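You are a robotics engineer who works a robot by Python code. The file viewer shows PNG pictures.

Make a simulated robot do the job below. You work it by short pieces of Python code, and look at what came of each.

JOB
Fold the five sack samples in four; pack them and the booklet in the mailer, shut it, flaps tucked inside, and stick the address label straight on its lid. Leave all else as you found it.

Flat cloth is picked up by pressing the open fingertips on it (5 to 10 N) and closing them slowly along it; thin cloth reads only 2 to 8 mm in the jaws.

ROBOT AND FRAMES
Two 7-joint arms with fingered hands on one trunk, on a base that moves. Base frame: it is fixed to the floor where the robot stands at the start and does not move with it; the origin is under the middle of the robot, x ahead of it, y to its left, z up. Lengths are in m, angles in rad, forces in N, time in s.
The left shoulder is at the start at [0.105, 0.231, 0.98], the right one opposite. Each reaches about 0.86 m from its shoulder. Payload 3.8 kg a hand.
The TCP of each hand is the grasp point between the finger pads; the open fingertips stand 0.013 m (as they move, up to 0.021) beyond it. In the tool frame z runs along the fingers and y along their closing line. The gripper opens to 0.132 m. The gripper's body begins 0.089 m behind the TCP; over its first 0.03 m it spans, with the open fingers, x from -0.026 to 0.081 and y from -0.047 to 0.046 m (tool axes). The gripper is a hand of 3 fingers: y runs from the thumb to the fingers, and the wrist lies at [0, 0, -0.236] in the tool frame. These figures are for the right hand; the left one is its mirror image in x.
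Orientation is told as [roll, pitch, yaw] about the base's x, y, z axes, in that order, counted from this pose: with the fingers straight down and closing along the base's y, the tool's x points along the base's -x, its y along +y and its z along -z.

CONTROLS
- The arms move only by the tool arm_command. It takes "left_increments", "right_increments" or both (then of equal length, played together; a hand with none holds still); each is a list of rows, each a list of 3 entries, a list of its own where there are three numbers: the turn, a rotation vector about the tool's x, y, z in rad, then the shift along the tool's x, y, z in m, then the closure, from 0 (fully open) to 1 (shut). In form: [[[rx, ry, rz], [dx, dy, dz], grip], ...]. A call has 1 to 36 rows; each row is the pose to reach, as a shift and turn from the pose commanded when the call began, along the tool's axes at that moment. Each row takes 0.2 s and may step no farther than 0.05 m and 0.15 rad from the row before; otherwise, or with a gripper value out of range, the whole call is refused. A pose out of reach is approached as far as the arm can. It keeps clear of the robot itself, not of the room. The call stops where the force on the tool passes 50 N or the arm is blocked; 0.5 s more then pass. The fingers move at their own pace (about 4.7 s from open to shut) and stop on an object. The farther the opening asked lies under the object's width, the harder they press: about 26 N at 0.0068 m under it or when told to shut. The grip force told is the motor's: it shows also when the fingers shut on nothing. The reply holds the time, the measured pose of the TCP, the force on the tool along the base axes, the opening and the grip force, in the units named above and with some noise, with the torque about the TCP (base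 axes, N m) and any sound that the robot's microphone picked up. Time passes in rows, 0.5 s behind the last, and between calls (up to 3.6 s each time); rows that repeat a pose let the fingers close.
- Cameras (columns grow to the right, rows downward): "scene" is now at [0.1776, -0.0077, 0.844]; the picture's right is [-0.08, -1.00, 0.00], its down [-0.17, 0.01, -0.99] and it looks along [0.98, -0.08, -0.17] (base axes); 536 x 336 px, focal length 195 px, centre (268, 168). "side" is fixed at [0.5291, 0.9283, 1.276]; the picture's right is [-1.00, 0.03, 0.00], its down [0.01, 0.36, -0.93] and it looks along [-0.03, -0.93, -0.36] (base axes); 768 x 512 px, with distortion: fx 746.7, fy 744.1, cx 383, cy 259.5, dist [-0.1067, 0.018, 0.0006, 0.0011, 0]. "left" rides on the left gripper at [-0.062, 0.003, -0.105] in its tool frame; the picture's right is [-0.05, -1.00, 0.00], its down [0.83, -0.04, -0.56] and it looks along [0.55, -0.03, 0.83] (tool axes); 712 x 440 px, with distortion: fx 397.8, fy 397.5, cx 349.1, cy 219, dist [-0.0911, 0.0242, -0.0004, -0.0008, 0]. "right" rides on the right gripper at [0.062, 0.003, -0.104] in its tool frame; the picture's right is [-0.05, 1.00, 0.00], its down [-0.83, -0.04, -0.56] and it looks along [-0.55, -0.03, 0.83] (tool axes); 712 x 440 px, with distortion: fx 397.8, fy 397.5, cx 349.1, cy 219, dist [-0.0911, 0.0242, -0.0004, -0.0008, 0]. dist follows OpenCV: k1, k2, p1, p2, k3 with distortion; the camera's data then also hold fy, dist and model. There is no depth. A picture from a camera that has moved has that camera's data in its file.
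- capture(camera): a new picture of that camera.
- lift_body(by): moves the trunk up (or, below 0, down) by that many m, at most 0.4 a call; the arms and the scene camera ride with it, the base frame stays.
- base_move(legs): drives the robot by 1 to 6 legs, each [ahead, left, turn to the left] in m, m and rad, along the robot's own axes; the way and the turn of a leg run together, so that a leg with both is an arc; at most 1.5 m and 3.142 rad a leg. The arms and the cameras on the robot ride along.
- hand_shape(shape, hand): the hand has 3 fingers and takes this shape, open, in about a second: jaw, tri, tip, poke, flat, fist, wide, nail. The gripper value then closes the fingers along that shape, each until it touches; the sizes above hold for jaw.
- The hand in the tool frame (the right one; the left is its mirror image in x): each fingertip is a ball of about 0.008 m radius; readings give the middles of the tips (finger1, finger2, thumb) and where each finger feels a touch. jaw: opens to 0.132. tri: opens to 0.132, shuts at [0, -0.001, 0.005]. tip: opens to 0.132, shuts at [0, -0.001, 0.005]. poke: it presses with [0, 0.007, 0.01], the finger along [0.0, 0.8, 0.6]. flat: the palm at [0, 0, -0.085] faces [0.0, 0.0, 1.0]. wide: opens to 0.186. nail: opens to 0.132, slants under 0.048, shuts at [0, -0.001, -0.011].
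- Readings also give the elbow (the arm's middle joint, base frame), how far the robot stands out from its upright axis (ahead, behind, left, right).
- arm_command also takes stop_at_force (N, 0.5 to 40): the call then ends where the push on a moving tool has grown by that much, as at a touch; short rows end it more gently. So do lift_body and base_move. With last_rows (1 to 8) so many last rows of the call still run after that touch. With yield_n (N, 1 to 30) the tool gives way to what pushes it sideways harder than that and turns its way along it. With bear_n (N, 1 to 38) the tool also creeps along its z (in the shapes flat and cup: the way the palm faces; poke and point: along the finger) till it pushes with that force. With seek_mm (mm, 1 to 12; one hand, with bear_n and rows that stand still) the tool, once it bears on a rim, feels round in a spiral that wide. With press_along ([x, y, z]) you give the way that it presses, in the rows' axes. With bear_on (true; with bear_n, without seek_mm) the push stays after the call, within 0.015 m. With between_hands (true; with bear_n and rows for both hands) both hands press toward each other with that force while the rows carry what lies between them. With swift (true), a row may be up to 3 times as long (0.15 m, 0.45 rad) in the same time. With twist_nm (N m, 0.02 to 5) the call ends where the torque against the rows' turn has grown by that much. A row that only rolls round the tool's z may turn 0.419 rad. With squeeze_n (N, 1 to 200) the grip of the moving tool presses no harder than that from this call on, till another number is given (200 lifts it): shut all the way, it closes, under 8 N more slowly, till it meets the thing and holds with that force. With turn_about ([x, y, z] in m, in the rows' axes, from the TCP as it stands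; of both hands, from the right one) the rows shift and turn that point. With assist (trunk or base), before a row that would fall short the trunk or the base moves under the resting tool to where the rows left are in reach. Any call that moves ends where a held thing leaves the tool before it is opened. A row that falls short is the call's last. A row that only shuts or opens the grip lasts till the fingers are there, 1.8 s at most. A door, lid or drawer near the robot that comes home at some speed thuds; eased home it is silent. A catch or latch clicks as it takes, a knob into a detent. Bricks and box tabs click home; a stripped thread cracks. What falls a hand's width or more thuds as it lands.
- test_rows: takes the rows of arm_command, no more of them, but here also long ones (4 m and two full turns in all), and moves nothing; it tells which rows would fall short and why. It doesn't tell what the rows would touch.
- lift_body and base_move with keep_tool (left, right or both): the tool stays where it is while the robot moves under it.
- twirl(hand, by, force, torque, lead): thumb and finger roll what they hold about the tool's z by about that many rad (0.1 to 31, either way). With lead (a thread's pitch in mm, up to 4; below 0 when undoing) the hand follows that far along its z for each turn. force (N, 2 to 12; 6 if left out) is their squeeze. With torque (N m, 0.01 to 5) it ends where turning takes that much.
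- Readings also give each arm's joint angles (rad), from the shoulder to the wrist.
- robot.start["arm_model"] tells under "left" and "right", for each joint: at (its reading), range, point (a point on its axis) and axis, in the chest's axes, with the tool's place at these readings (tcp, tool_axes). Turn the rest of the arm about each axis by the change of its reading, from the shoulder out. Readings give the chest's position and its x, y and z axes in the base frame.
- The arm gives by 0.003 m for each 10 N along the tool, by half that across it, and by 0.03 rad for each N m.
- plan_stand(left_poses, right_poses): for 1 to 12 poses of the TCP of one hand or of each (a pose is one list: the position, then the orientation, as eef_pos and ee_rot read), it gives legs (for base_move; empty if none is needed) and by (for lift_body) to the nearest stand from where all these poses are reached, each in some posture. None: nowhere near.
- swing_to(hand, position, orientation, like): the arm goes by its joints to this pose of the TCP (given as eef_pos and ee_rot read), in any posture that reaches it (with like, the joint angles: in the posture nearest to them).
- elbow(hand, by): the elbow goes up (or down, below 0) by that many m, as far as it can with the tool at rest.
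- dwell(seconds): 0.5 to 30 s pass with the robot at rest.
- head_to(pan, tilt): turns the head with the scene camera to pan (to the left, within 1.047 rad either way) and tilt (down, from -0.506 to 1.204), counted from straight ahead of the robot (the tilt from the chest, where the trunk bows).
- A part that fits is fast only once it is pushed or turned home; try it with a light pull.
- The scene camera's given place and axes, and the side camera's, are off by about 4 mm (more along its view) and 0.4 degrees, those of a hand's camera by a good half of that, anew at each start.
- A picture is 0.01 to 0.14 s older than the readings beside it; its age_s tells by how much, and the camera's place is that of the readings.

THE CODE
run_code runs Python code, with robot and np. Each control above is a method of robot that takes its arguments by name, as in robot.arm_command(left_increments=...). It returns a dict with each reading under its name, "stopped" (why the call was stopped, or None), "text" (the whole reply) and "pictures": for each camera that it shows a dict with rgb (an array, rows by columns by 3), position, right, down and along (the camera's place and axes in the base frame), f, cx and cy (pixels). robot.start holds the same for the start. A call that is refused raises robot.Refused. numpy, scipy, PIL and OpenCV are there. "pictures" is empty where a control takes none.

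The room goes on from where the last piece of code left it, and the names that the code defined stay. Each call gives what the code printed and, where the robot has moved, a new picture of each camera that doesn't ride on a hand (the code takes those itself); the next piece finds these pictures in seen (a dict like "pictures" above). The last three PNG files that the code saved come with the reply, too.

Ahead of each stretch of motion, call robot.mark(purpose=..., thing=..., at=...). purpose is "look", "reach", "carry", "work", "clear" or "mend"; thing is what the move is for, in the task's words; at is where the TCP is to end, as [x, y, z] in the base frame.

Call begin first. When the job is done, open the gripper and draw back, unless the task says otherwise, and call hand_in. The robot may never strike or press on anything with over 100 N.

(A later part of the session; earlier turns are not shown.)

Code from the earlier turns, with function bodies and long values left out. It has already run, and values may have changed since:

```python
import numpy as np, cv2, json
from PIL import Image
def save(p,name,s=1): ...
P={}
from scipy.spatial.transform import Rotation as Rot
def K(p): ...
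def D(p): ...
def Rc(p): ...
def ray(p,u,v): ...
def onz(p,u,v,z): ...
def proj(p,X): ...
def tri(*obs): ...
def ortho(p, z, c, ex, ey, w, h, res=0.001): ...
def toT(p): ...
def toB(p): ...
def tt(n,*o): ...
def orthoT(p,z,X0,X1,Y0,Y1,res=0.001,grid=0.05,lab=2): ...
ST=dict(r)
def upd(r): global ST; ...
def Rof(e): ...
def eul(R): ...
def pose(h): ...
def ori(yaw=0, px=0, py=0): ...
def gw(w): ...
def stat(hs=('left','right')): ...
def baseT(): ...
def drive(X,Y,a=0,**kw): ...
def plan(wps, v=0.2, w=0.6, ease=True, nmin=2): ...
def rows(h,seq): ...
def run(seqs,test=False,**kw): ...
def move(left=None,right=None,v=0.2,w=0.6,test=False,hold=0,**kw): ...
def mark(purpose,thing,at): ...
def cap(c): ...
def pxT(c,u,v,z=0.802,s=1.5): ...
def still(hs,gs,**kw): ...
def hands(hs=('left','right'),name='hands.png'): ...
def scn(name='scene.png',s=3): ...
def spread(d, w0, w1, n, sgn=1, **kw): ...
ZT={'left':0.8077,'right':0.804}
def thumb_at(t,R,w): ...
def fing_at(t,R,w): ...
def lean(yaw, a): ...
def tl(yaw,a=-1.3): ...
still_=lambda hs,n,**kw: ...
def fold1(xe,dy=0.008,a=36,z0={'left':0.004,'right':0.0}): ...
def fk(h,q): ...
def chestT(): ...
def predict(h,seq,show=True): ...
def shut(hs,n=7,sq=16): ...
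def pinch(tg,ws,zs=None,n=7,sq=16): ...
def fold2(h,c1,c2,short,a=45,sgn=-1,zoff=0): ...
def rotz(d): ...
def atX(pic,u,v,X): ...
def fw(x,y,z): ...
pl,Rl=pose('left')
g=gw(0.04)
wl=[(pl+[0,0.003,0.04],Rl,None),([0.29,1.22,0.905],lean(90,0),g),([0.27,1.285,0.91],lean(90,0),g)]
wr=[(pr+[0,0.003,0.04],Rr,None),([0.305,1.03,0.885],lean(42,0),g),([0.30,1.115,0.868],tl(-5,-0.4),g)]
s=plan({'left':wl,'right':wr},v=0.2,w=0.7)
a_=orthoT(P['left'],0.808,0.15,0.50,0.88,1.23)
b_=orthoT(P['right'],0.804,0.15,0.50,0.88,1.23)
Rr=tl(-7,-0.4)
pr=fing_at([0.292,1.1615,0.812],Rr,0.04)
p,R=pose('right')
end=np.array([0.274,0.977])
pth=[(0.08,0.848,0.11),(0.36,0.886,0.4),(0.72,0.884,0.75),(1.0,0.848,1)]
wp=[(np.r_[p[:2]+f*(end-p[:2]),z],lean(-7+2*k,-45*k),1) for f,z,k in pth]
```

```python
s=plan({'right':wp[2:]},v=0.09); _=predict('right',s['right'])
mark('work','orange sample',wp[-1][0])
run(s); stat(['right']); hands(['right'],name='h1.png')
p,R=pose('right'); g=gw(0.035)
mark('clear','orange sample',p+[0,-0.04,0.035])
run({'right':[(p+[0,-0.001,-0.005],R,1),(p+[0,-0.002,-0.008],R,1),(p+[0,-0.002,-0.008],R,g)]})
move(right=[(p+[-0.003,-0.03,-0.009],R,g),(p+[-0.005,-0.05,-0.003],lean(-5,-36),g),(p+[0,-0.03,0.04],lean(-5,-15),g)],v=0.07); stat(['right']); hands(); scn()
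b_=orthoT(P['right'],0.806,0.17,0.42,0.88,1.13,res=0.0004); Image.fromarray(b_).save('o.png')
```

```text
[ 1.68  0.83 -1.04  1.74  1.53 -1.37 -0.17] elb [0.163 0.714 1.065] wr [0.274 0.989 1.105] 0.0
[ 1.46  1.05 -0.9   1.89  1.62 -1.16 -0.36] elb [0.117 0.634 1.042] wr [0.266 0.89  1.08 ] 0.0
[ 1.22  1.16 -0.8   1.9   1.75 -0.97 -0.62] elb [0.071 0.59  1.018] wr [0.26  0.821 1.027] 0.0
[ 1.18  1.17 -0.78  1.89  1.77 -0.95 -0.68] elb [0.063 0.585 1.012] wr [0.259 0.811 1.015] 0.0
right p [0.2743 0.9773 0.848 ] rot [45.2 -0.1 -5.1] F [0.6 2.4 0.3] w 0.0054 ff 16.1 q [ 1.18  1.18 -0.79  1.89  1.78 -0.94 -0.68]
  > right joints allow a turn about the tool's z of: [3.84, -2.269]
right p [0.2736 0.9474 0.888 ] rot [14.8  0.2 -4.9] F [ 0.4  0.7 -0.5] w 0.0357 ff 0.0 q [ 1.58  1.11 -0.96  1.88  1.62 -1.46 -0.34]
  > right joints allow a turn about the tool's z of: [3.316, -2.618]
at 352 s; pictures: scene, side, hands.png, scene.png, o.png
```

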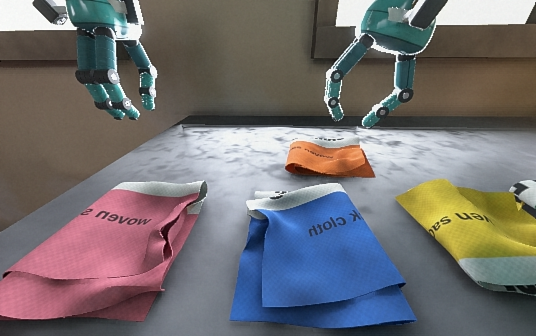

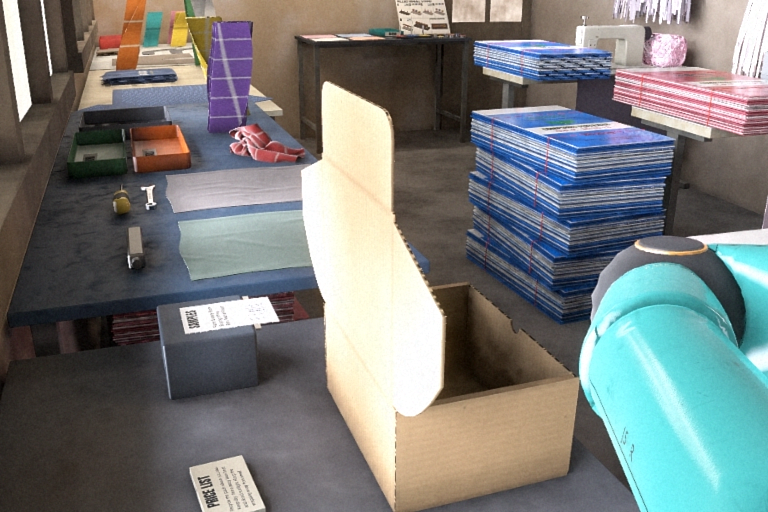

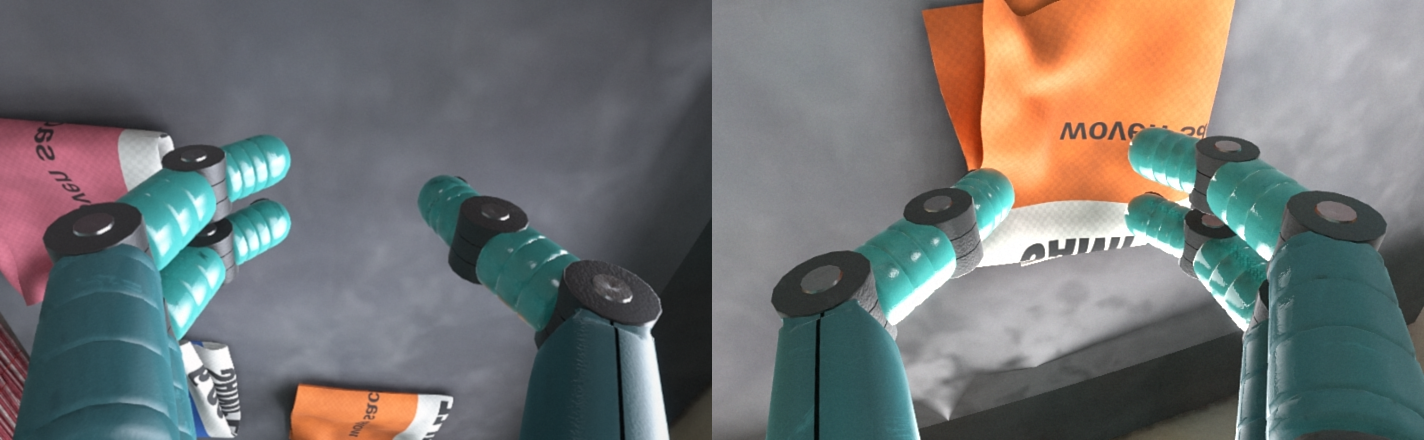

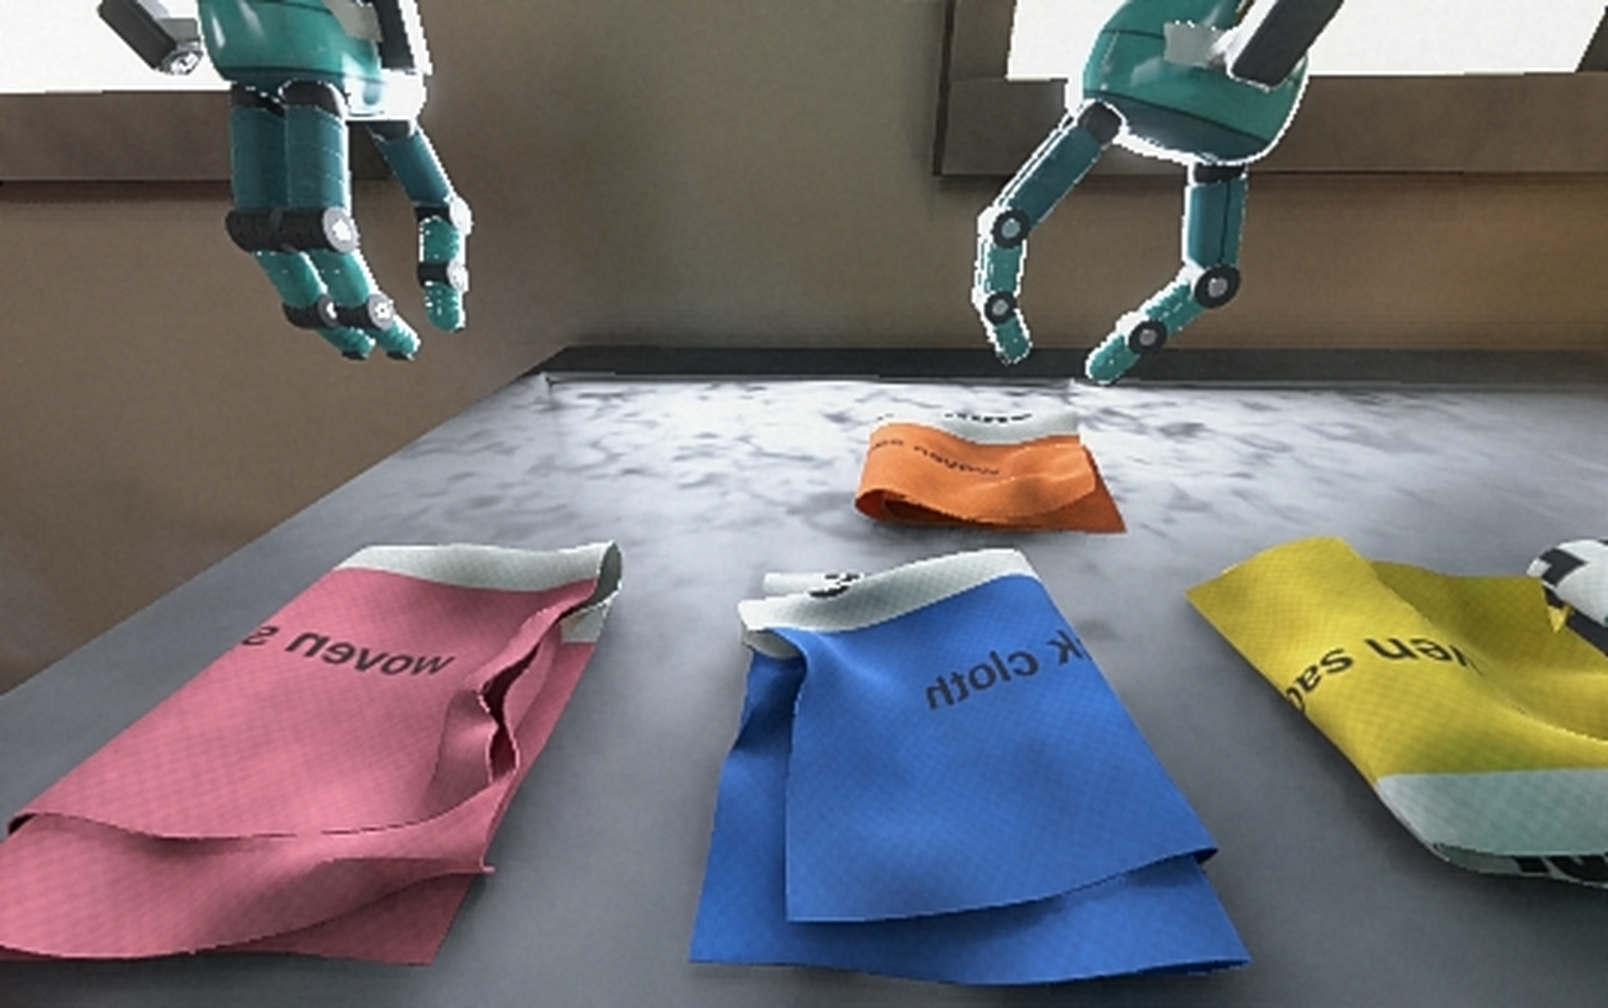

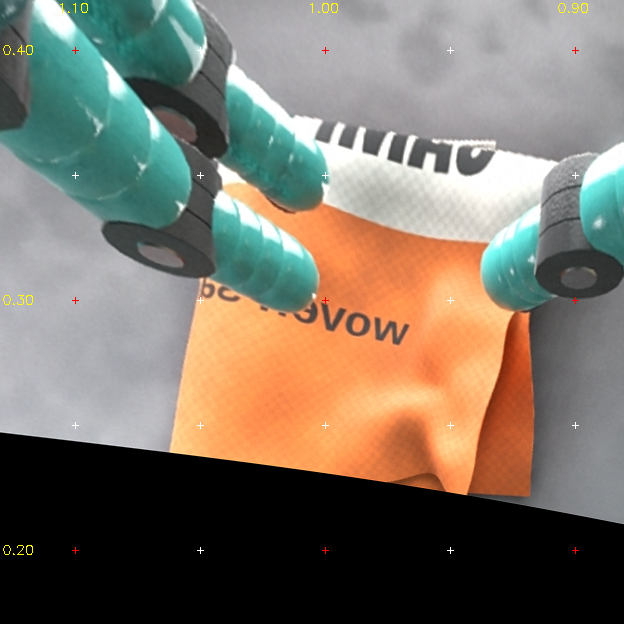

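```python
Rr=tl(-10,-0.4); g=gw(0.036)
pr=fing_at([0.303,1.056,0.812],Rr,0.036); print(pr)
mark('reach','orange sample',pr)
move(right=[([0.29,1.0,0.885],lean(-8,-5),g),([pr[0],pr[1],0.86],Rr,g)],v=0.12); stat(['right']); hands(); scn()
a_=orthoT(P['left'],0.812,0.17,0.42,0.88,1.13,res=0.0004); b_=orthoT(P['right'],0.812,0.17,0.42,0.88,1.13,res=0.0004); Image.fromarray(np.hstack([a_,b_])).save('o.png')
```

```text
[0.2985 1.0304 0.8168]
right p [0.2987 1.0299 0.8602] rot [ 0.8  0.  -9.7] F [ 0.1 -0.6  0.3] w 0.0357 ff 0.0 q [ 1.78  0.72 -1.16  1.56  1.48 -1.63 -0.15]
  > right joints allow a turn about the tool's z of: [3.142, -2.793]
at 353 s; pictures: scene, side, hands.png, scene.png, o.png
```

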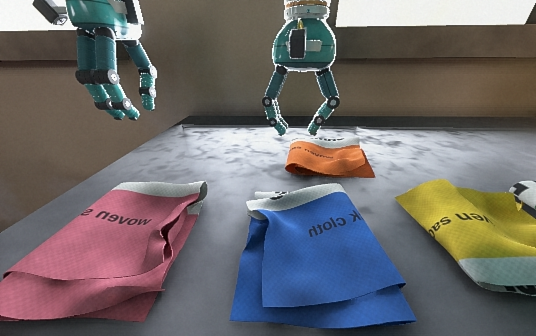

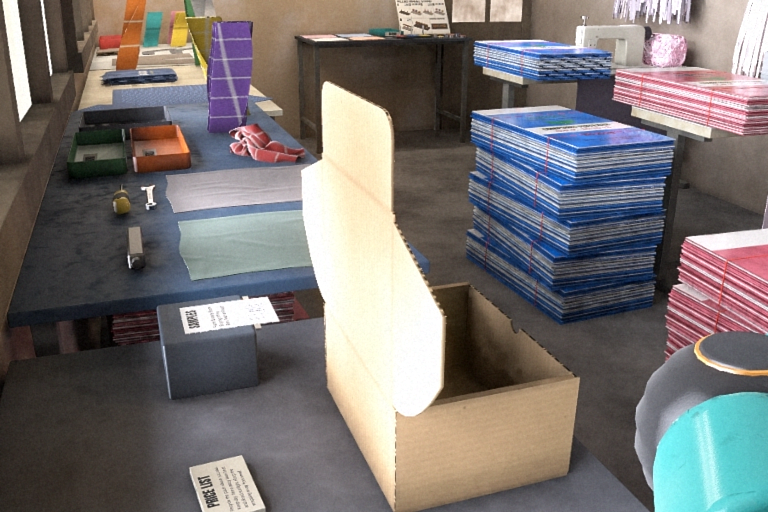

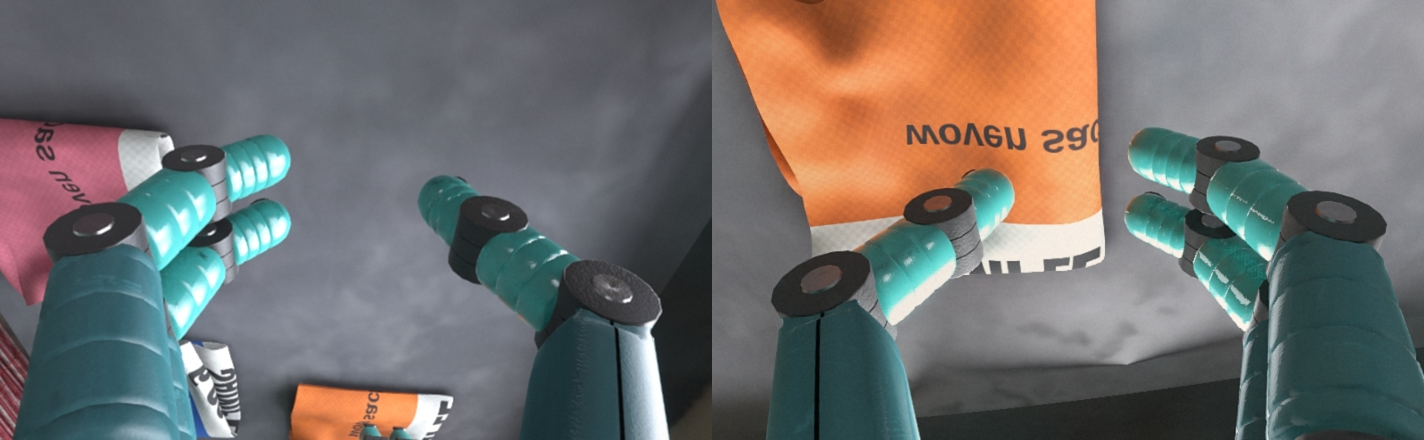

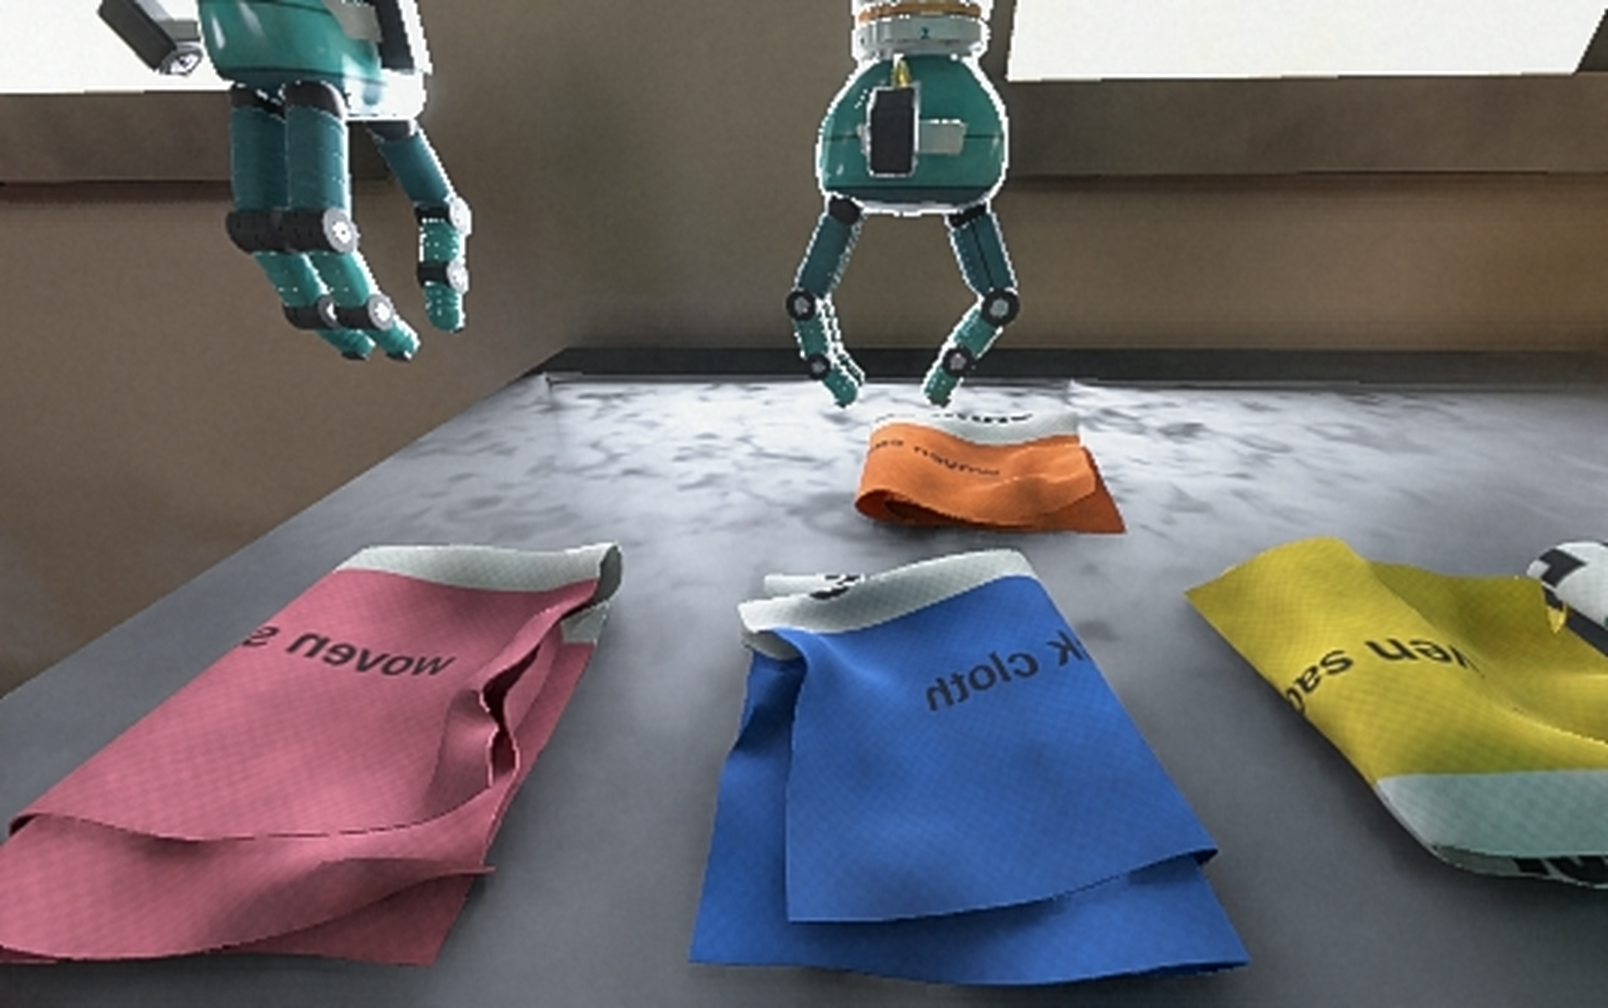

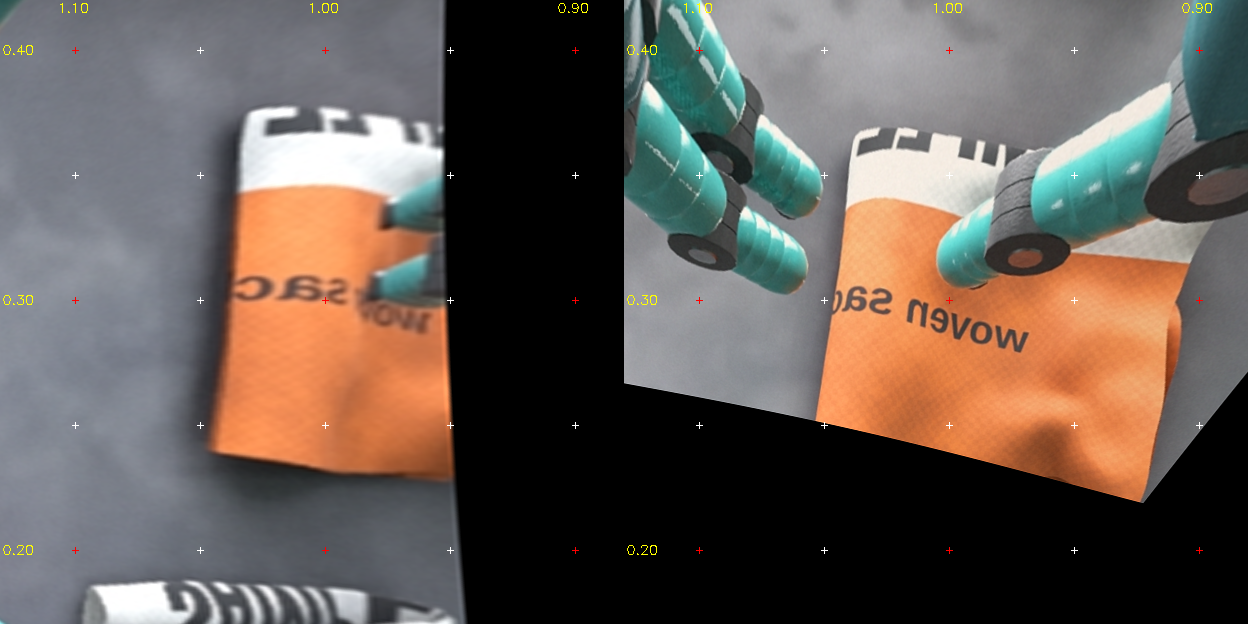

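```python
def scoop(tg,w,n=7,sq=20,sgn=-1,wend=0.012,press=True):
    if press:
        move(**{h:[([t[0][0],t[0][1],ZT[h]+0.018],t[1],gw(w))] for h,t in tg.items()},v=0.05)
        run({h:[(*pose(h),gw(w))]*4 for h in tg},bear_n=n); stat(list(tg))
    k=int(np.ceil(w/0.004)); seq={}
    for h in tg:
        p,R=pose(h); ws=np.linspace(w,0,k+1)[1:]
        seq[h]=[(p+sgn*R[:,1]*(w-max(x,wend))/2,R,gw(x)) for x in ws]; seq[h]+=[seq[h][-1]]*2
    r=run(seq,bear_n=n,squeeze_n=sq); stat(list(tg))
    for h in tg: print(ST[h+'_fingertips'])
    return r
r=scoop({'right':(pr[:2]+[0,0.001],Rr)},0.036); hands(); scn()
```

```text
right p [0.2986 1.0316 0.8179] rot [ -0.   -0.2 -10.3] F [-0.3 -0.3  8.7] w 0.036 ff 0.1 q [ 1.72  0.69 -1.19  1.54  1.42 -1.58 -0.15]
  > right joints allow a turn about the tool's z of: [3.316, -2.793]
right p [0.2968 1.0212 0.8161] rot [  0.4  -0.2 -10.2] F [-0.2  1.4  6.6] w 0.0102 ff 19.8 q [ 1.7   0.72 -1.18  1.57  1.42 -1.57 -0.15]
  > right joints allow a turn about the tool's z of: [3.316, -2.793]
[[0.0124, 0.0099, 0.0032], [-0.0123, 0.0085, 0.0037], [-0.0002, -0.0055, 0.0004]]
at 358 s; pictures: scene, side, hands.png, scene.png
```

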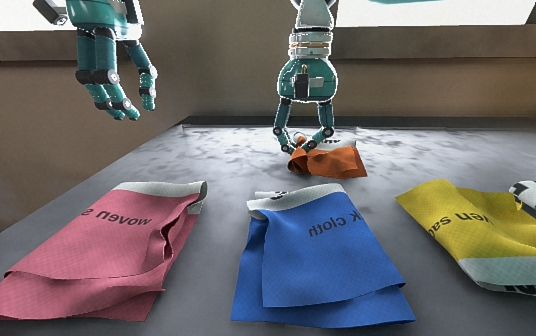

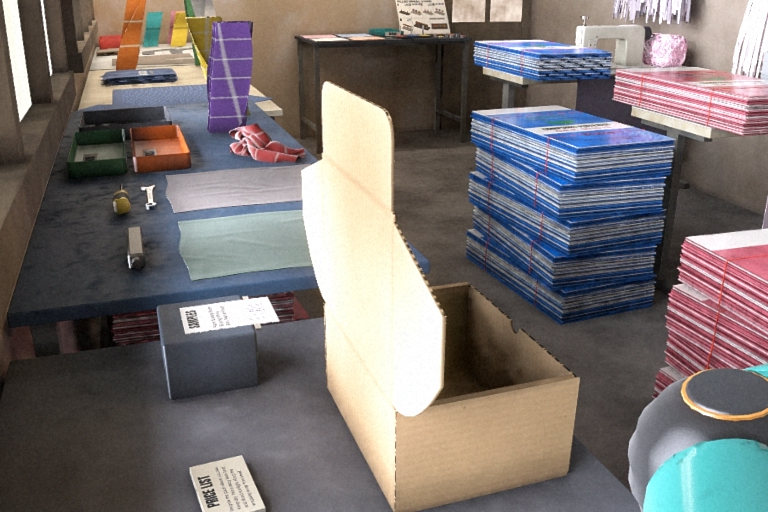

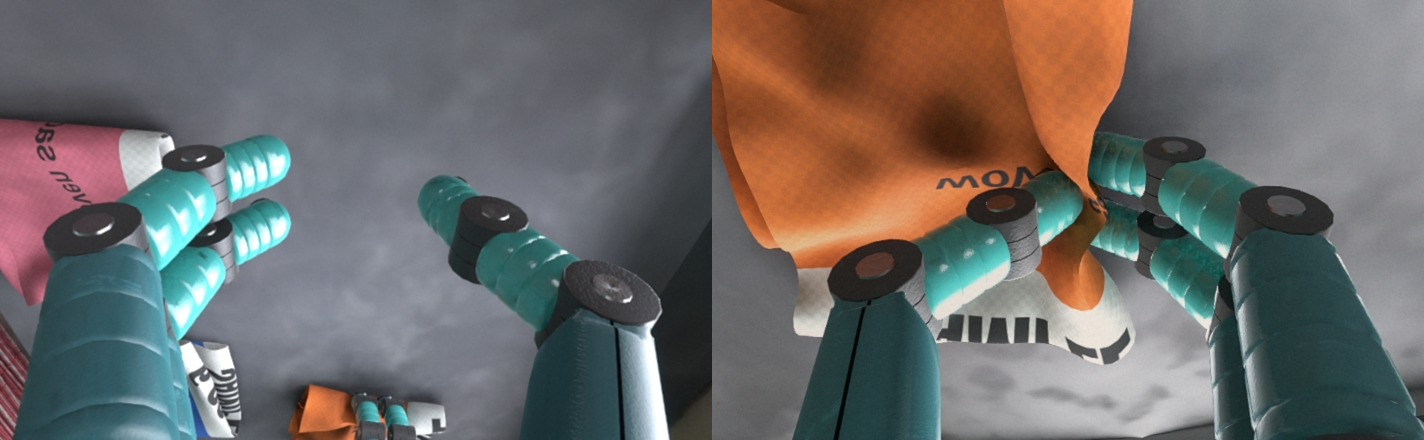

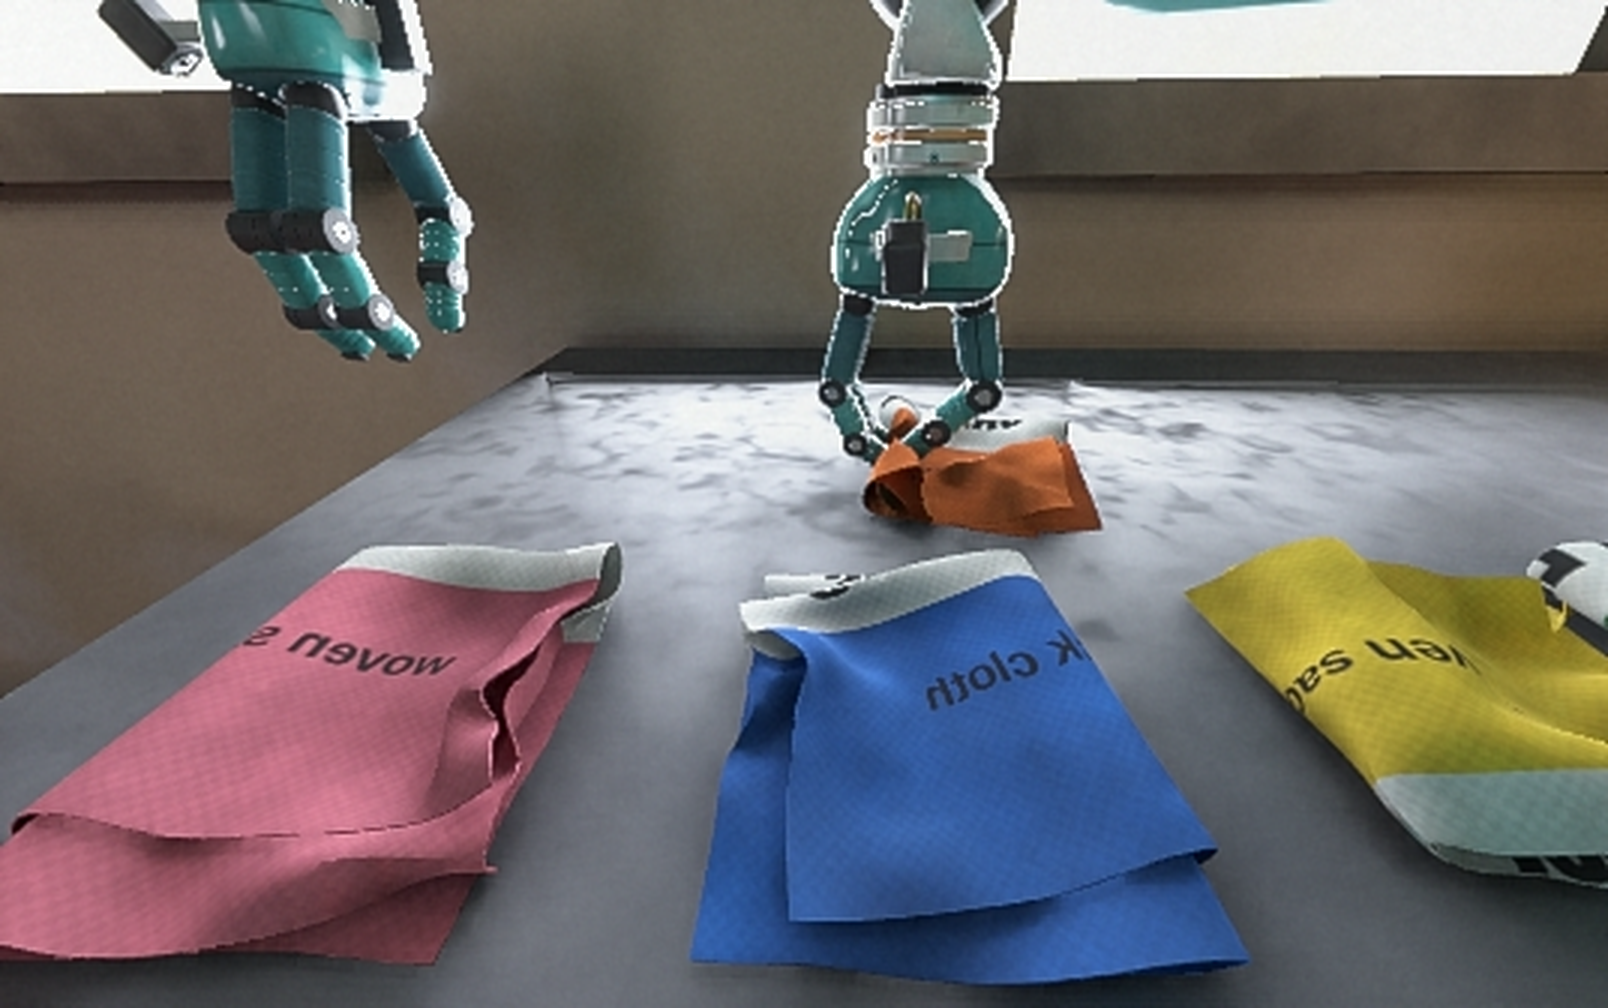

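```python
p,R=pose('right')
mark('carry','orange sample',[0.28,0.97,0.95])
move(right=[(p+[0,-0.003,0.025],R,1),(p+[-0.003,-0.025,0.075],R,1)],v=0.08); stat(['right']); hands(); scn()
Image.fromarray(P['scene']['rgb'][80:190,260:400]).resize((1400,1100),Image.LANCZOS).save('s.png')
```

```text
right p [0.2938 0.9953 0.8879] rot [  0.3  -0.1 -10.1] F [-0.1  0.  -0.1] w 0.0075 ff 20.6 q [ 1.78  0.82 -1.1   1.65  1.52 -1.69 -0.15]
  > right joints allow a turn about the tool's z of: [3.142, -2.793]
at 360 s; pictures: scene, side, hands.png, scene.png, s.png
```

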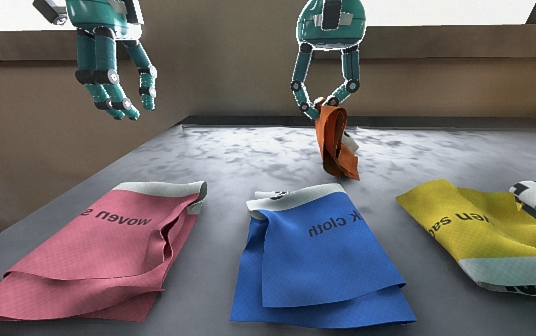

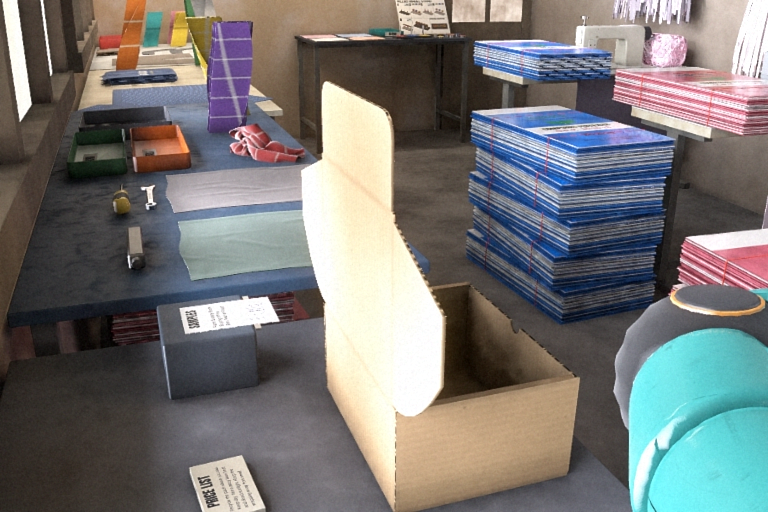

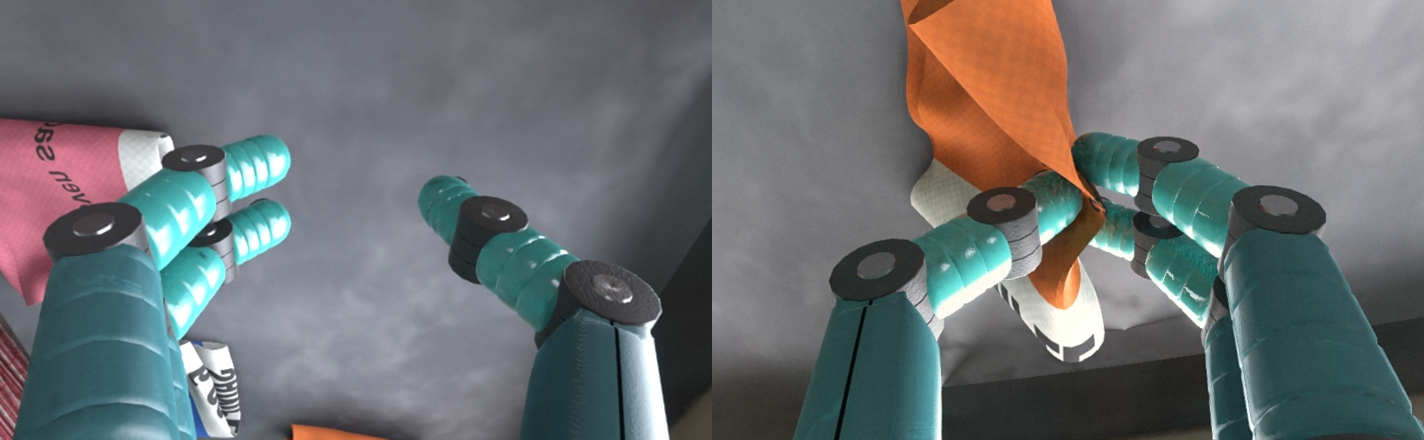

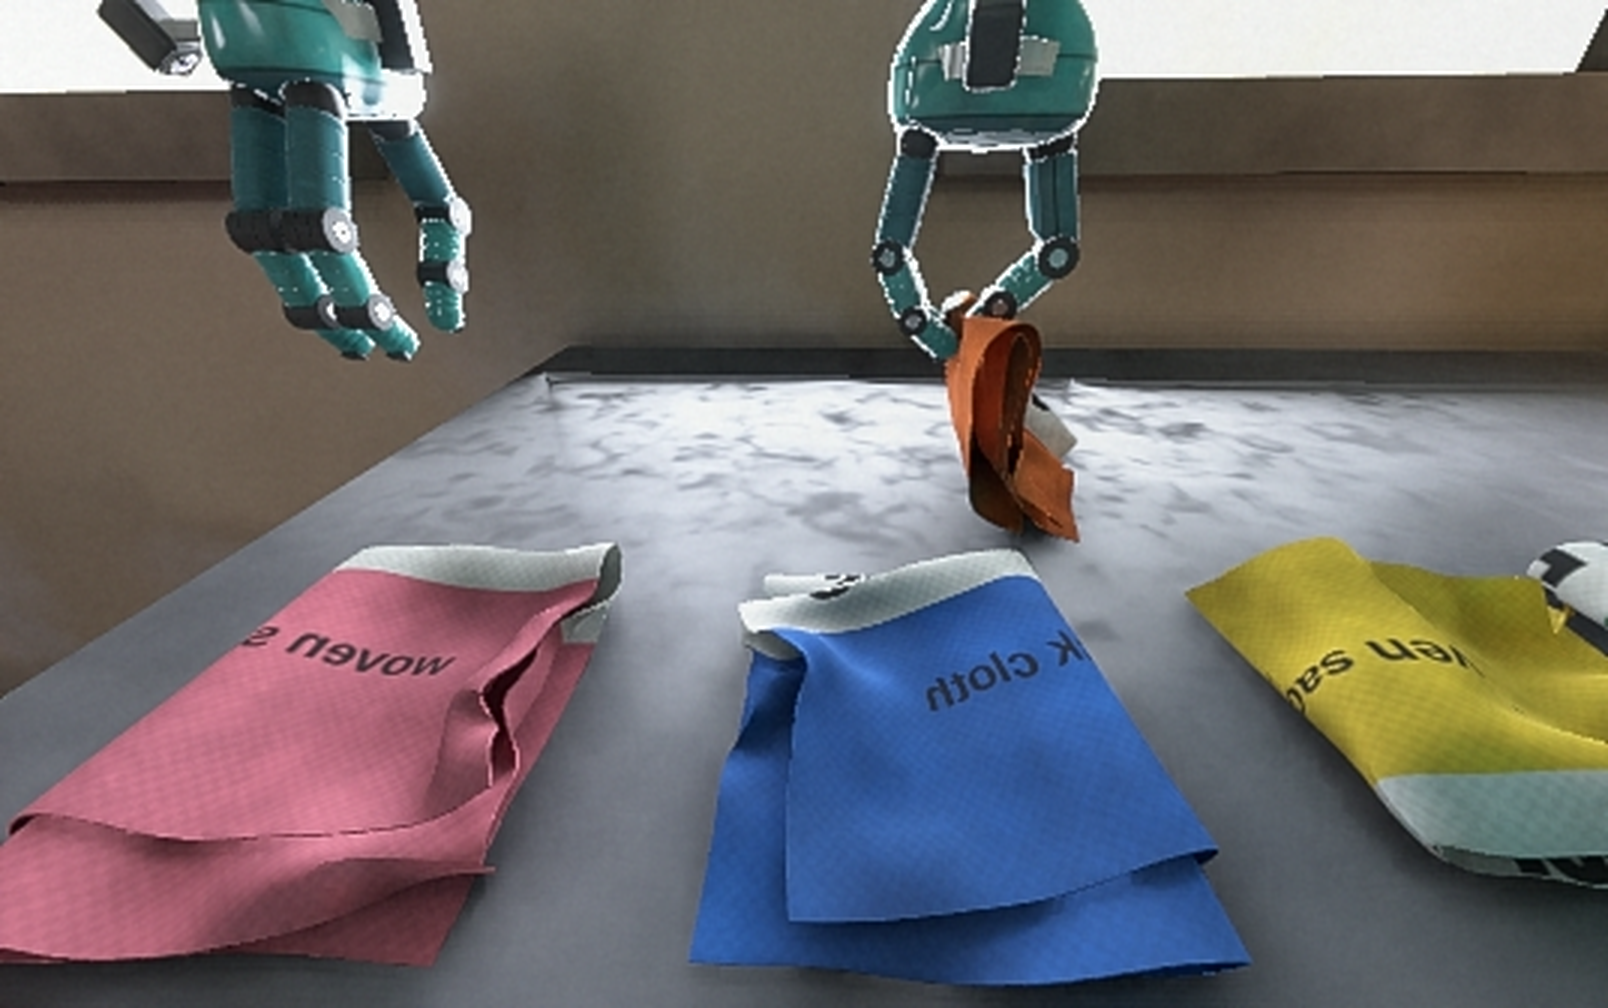

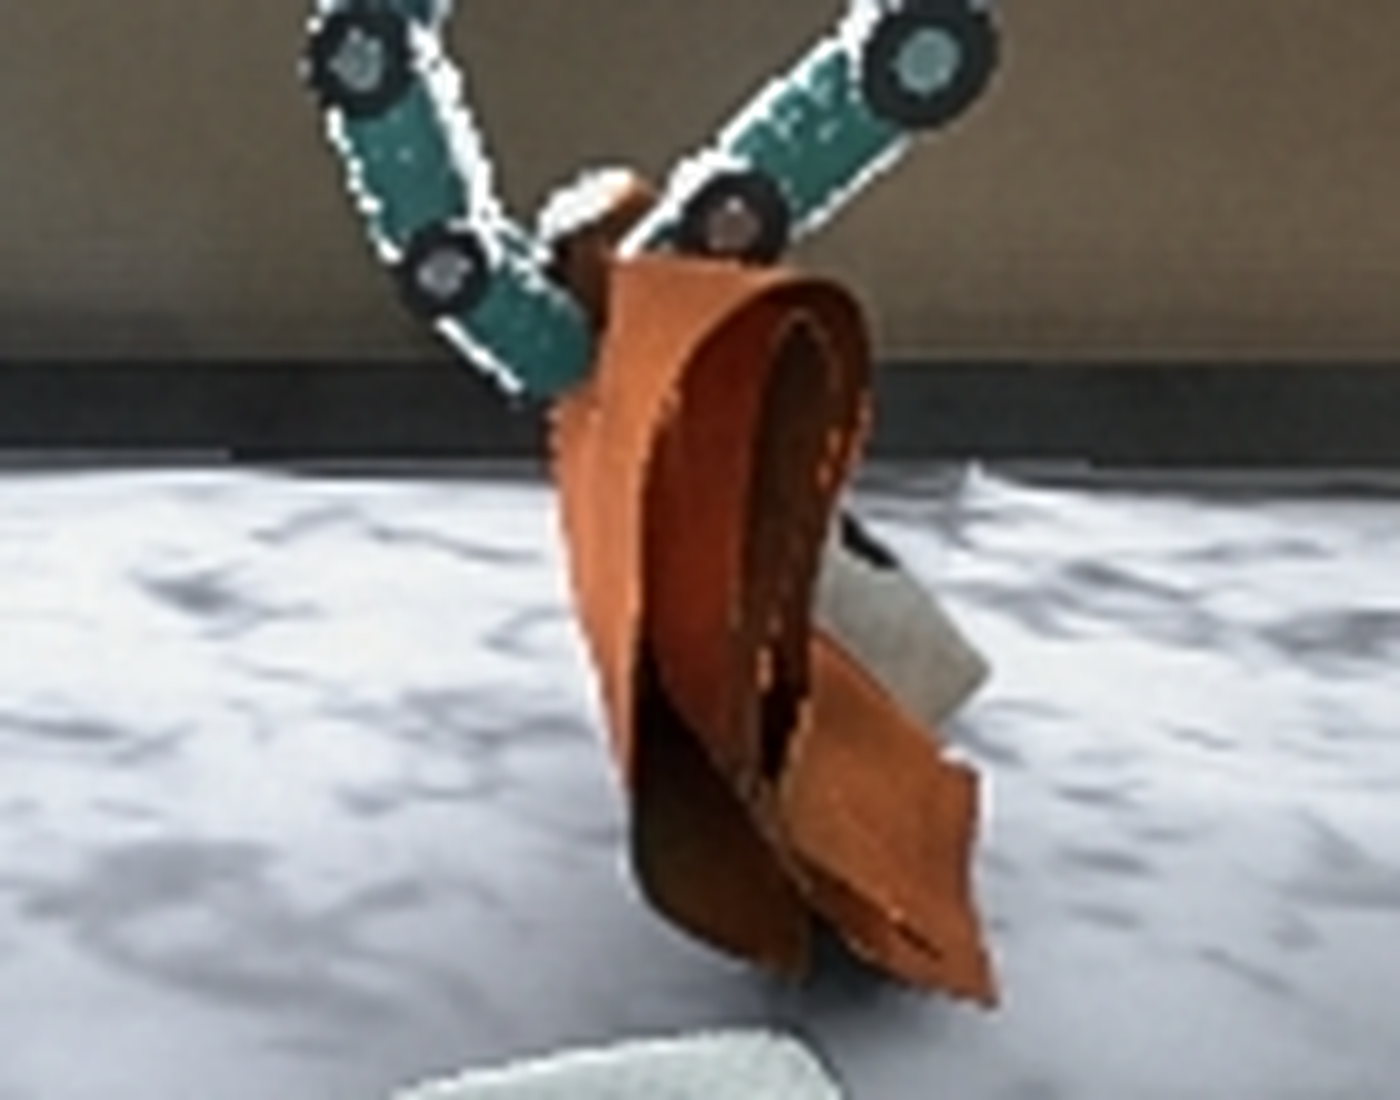

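```python
print(pxT('scene',340,570,0.812,3),pxT('scene',10,825,0.812,3),pxT('scene',437,962,0.804,3),pxT('scene',620,560,0.815,3))
p,R=pose('right'); g=gw(0.036); Rl=tl(-3,-0.4)
wr=[(p+[-0.01,-0.02,0.05],R,1),([0.20,0.88,1.01],lean(-4,5),1),([0.128,0.80,1.045],lean(0,10),1)]
wl=[([0.24,1.28,0.905],lean(70,0),g),([0.17,1.265,0.895],lean(30,0),g),([0.105,1.252,0.862],Rl,g)]
s=plan({'left':wl,'right':wr},v=0.15,w=0.7); _=predict('left',s['left']); _=predict('right',s['right'])
```

```text
[0.163  1.2714 0.812 ] [0.0484 1.2726 0.812 ] [0.0262 1.1486 0.804 ] [0.1709 1.1514 0.815 ]
[ 1.78  1.23 -1.19  1.85 -1.48  1.58  0.93] elb [0.076 1.519 1.134] wr [0.263 1.285 1.141] 0.0
[ 1.76  1.28 -1.17  2.   -1.47  1.58  0.62] elb [0.066 1.529 1.136] wr [0.228 1.278 1.141] 0.0
[ 1.74  1.31 -1.15  2.16 -1.47  1.56  0.33] elb [0.056 1.537 1.135] wr [0.188 1.269 1.135] 0.0
[ 1.7   1.33 -1.15  2.32 -1.49  1.53  0.07] elb [0.05  1.543 1.131] wr [0.144 1.259 1.122] 0.0
[ 1.66  1.32 -1.18  2.46 -1.57  1.51 -0.14] elb [0.05  1.544 1.119] wr [0.105 1.25  1.098] 0.0
[ 1.66  1.32 -1.18  2.46 -1.57  1.51 -0.14] elb [0.05  1.544 1.119] wr [0.105 1.25  1.098] 0.0
[ 1.79  0.83 -1.09  1.66  1.54 -1.7  -0.15] elb [0.169 0.722 1.095] wr [0.293 0.991 1.135] 0.0
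[ 1.84  0.93 -1.03  1.74  1.64 -1.8  -0.15] elb [0.159 0.698 1.123] wr [0.275 0.966 1.189] 0.0
[ 1.86  1.12 -0.95  1.96  1.79 -1.9  -0.14] elb [0.13  0.649 1.149] wr [0.224 0.92  1.232] 0.0
[ 1.87  1.32 -0.87  2.14  1.94 -1.97 -0.16] elb [0.09  0.603 1.17 ] wr [0.172 0.876 1.261] 0.0
[ 1.87  1.5  -0.79  2.27  2.05 -2.   -0.22] elb [0.044 0.569 1.186] wr [0.128 0.841 1.278] 0.0
[ 1.87  1.5  -0.79  2.27  2.05 -2.   -0.22] elb [0.044 0.569 1.186] wr [0.128 0.841 1.278] 0.0
at 360 s; pictures: none, as the robot has not moved
```

```python
def lp(yaw,a,px): return Rot.from_rotvec(np.radians([0,-px,0])).as_matrix()@lean(yaw,a)
wr=[(p+[-0.01,-0.02,0.05],R,1),([0.205,0.88,1.005],lp(-4,5,4),1),([0.132,0.795,1.04],lp(0,10,8),1)]
s=plan({'left':wl,'right':wr},v=0.15,w=0.7); _=predict('right',s['right'])
mark('reach','pink sample',[0.105,1.252,0.82])
run(s); stat(); hands(); scn()
a_=orthoT(P['left'],0.815,-0.02,0.23,1.09,1.34,res=0.0004); Image.fromarray(a_).save('o.png')
```

```text
[ 1.79  0.83 -1.09  1.66  1.54 -1.7  -0.15] elb [0.169 0.722 1.095] wr [0.293 0.991 1.135] 0.0
[ 1.84  0.94 -1.03  1.75  1.63 -1.79 -0.14] elb [0.159 0.697 1.123] wr [0.273 0.966 1.188] 0.0
[ 1.86  1.13 -0.96  2.    1.74 -1.87 -0.13] elb [0.129 0.646 1.148] wr [0.215 0.921 1.227] 0.0
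[ 1.86  1.35 -0.86  2.21  1.86 -1.92 -0.14] elb [0.083 0.597 1.172] wr [0.154 0.875 1.255] 0.0
[ 1.85  1.57 -0.77  2.37  1.96 -1.93 -0.21] elb [0.025 0.558 1.191] wr [0.1   0.836 1.27 ] 0.0
[ 1.85  1.57 -0.77  2.37  1.96 -1.93 -0.21] elb [0.025 0.558 1.191] wr [0.1   0.836 1.27 ] 0.0
left p [0.1052 1.2516 0.8626] rot [ 0.2 -0.1 -3. ] F [ 0.3  0.  -0.5] w 0.0363 ff 0.0 q [ 1.66  1.32 -1.17  2.46 -1.57  1.51 -0.14]
right p [0.1319 0.795  1.0407] rot [-10.   -8.   -0.2] F [ 0.2 -0.8  0.3] w 0.0042 ff 20.0 q [ 2.    1.61 -0.95  2.37  1.97 -1.87 -0.24]
  > left joints allow a turn about the tool's z of: [2.793, -3.142]
  > right joints allow a turn about the tool's z of: [3.316, -2.793]
at 364 s; pictures: scene, side, hands.png, scene.png, o.png
```

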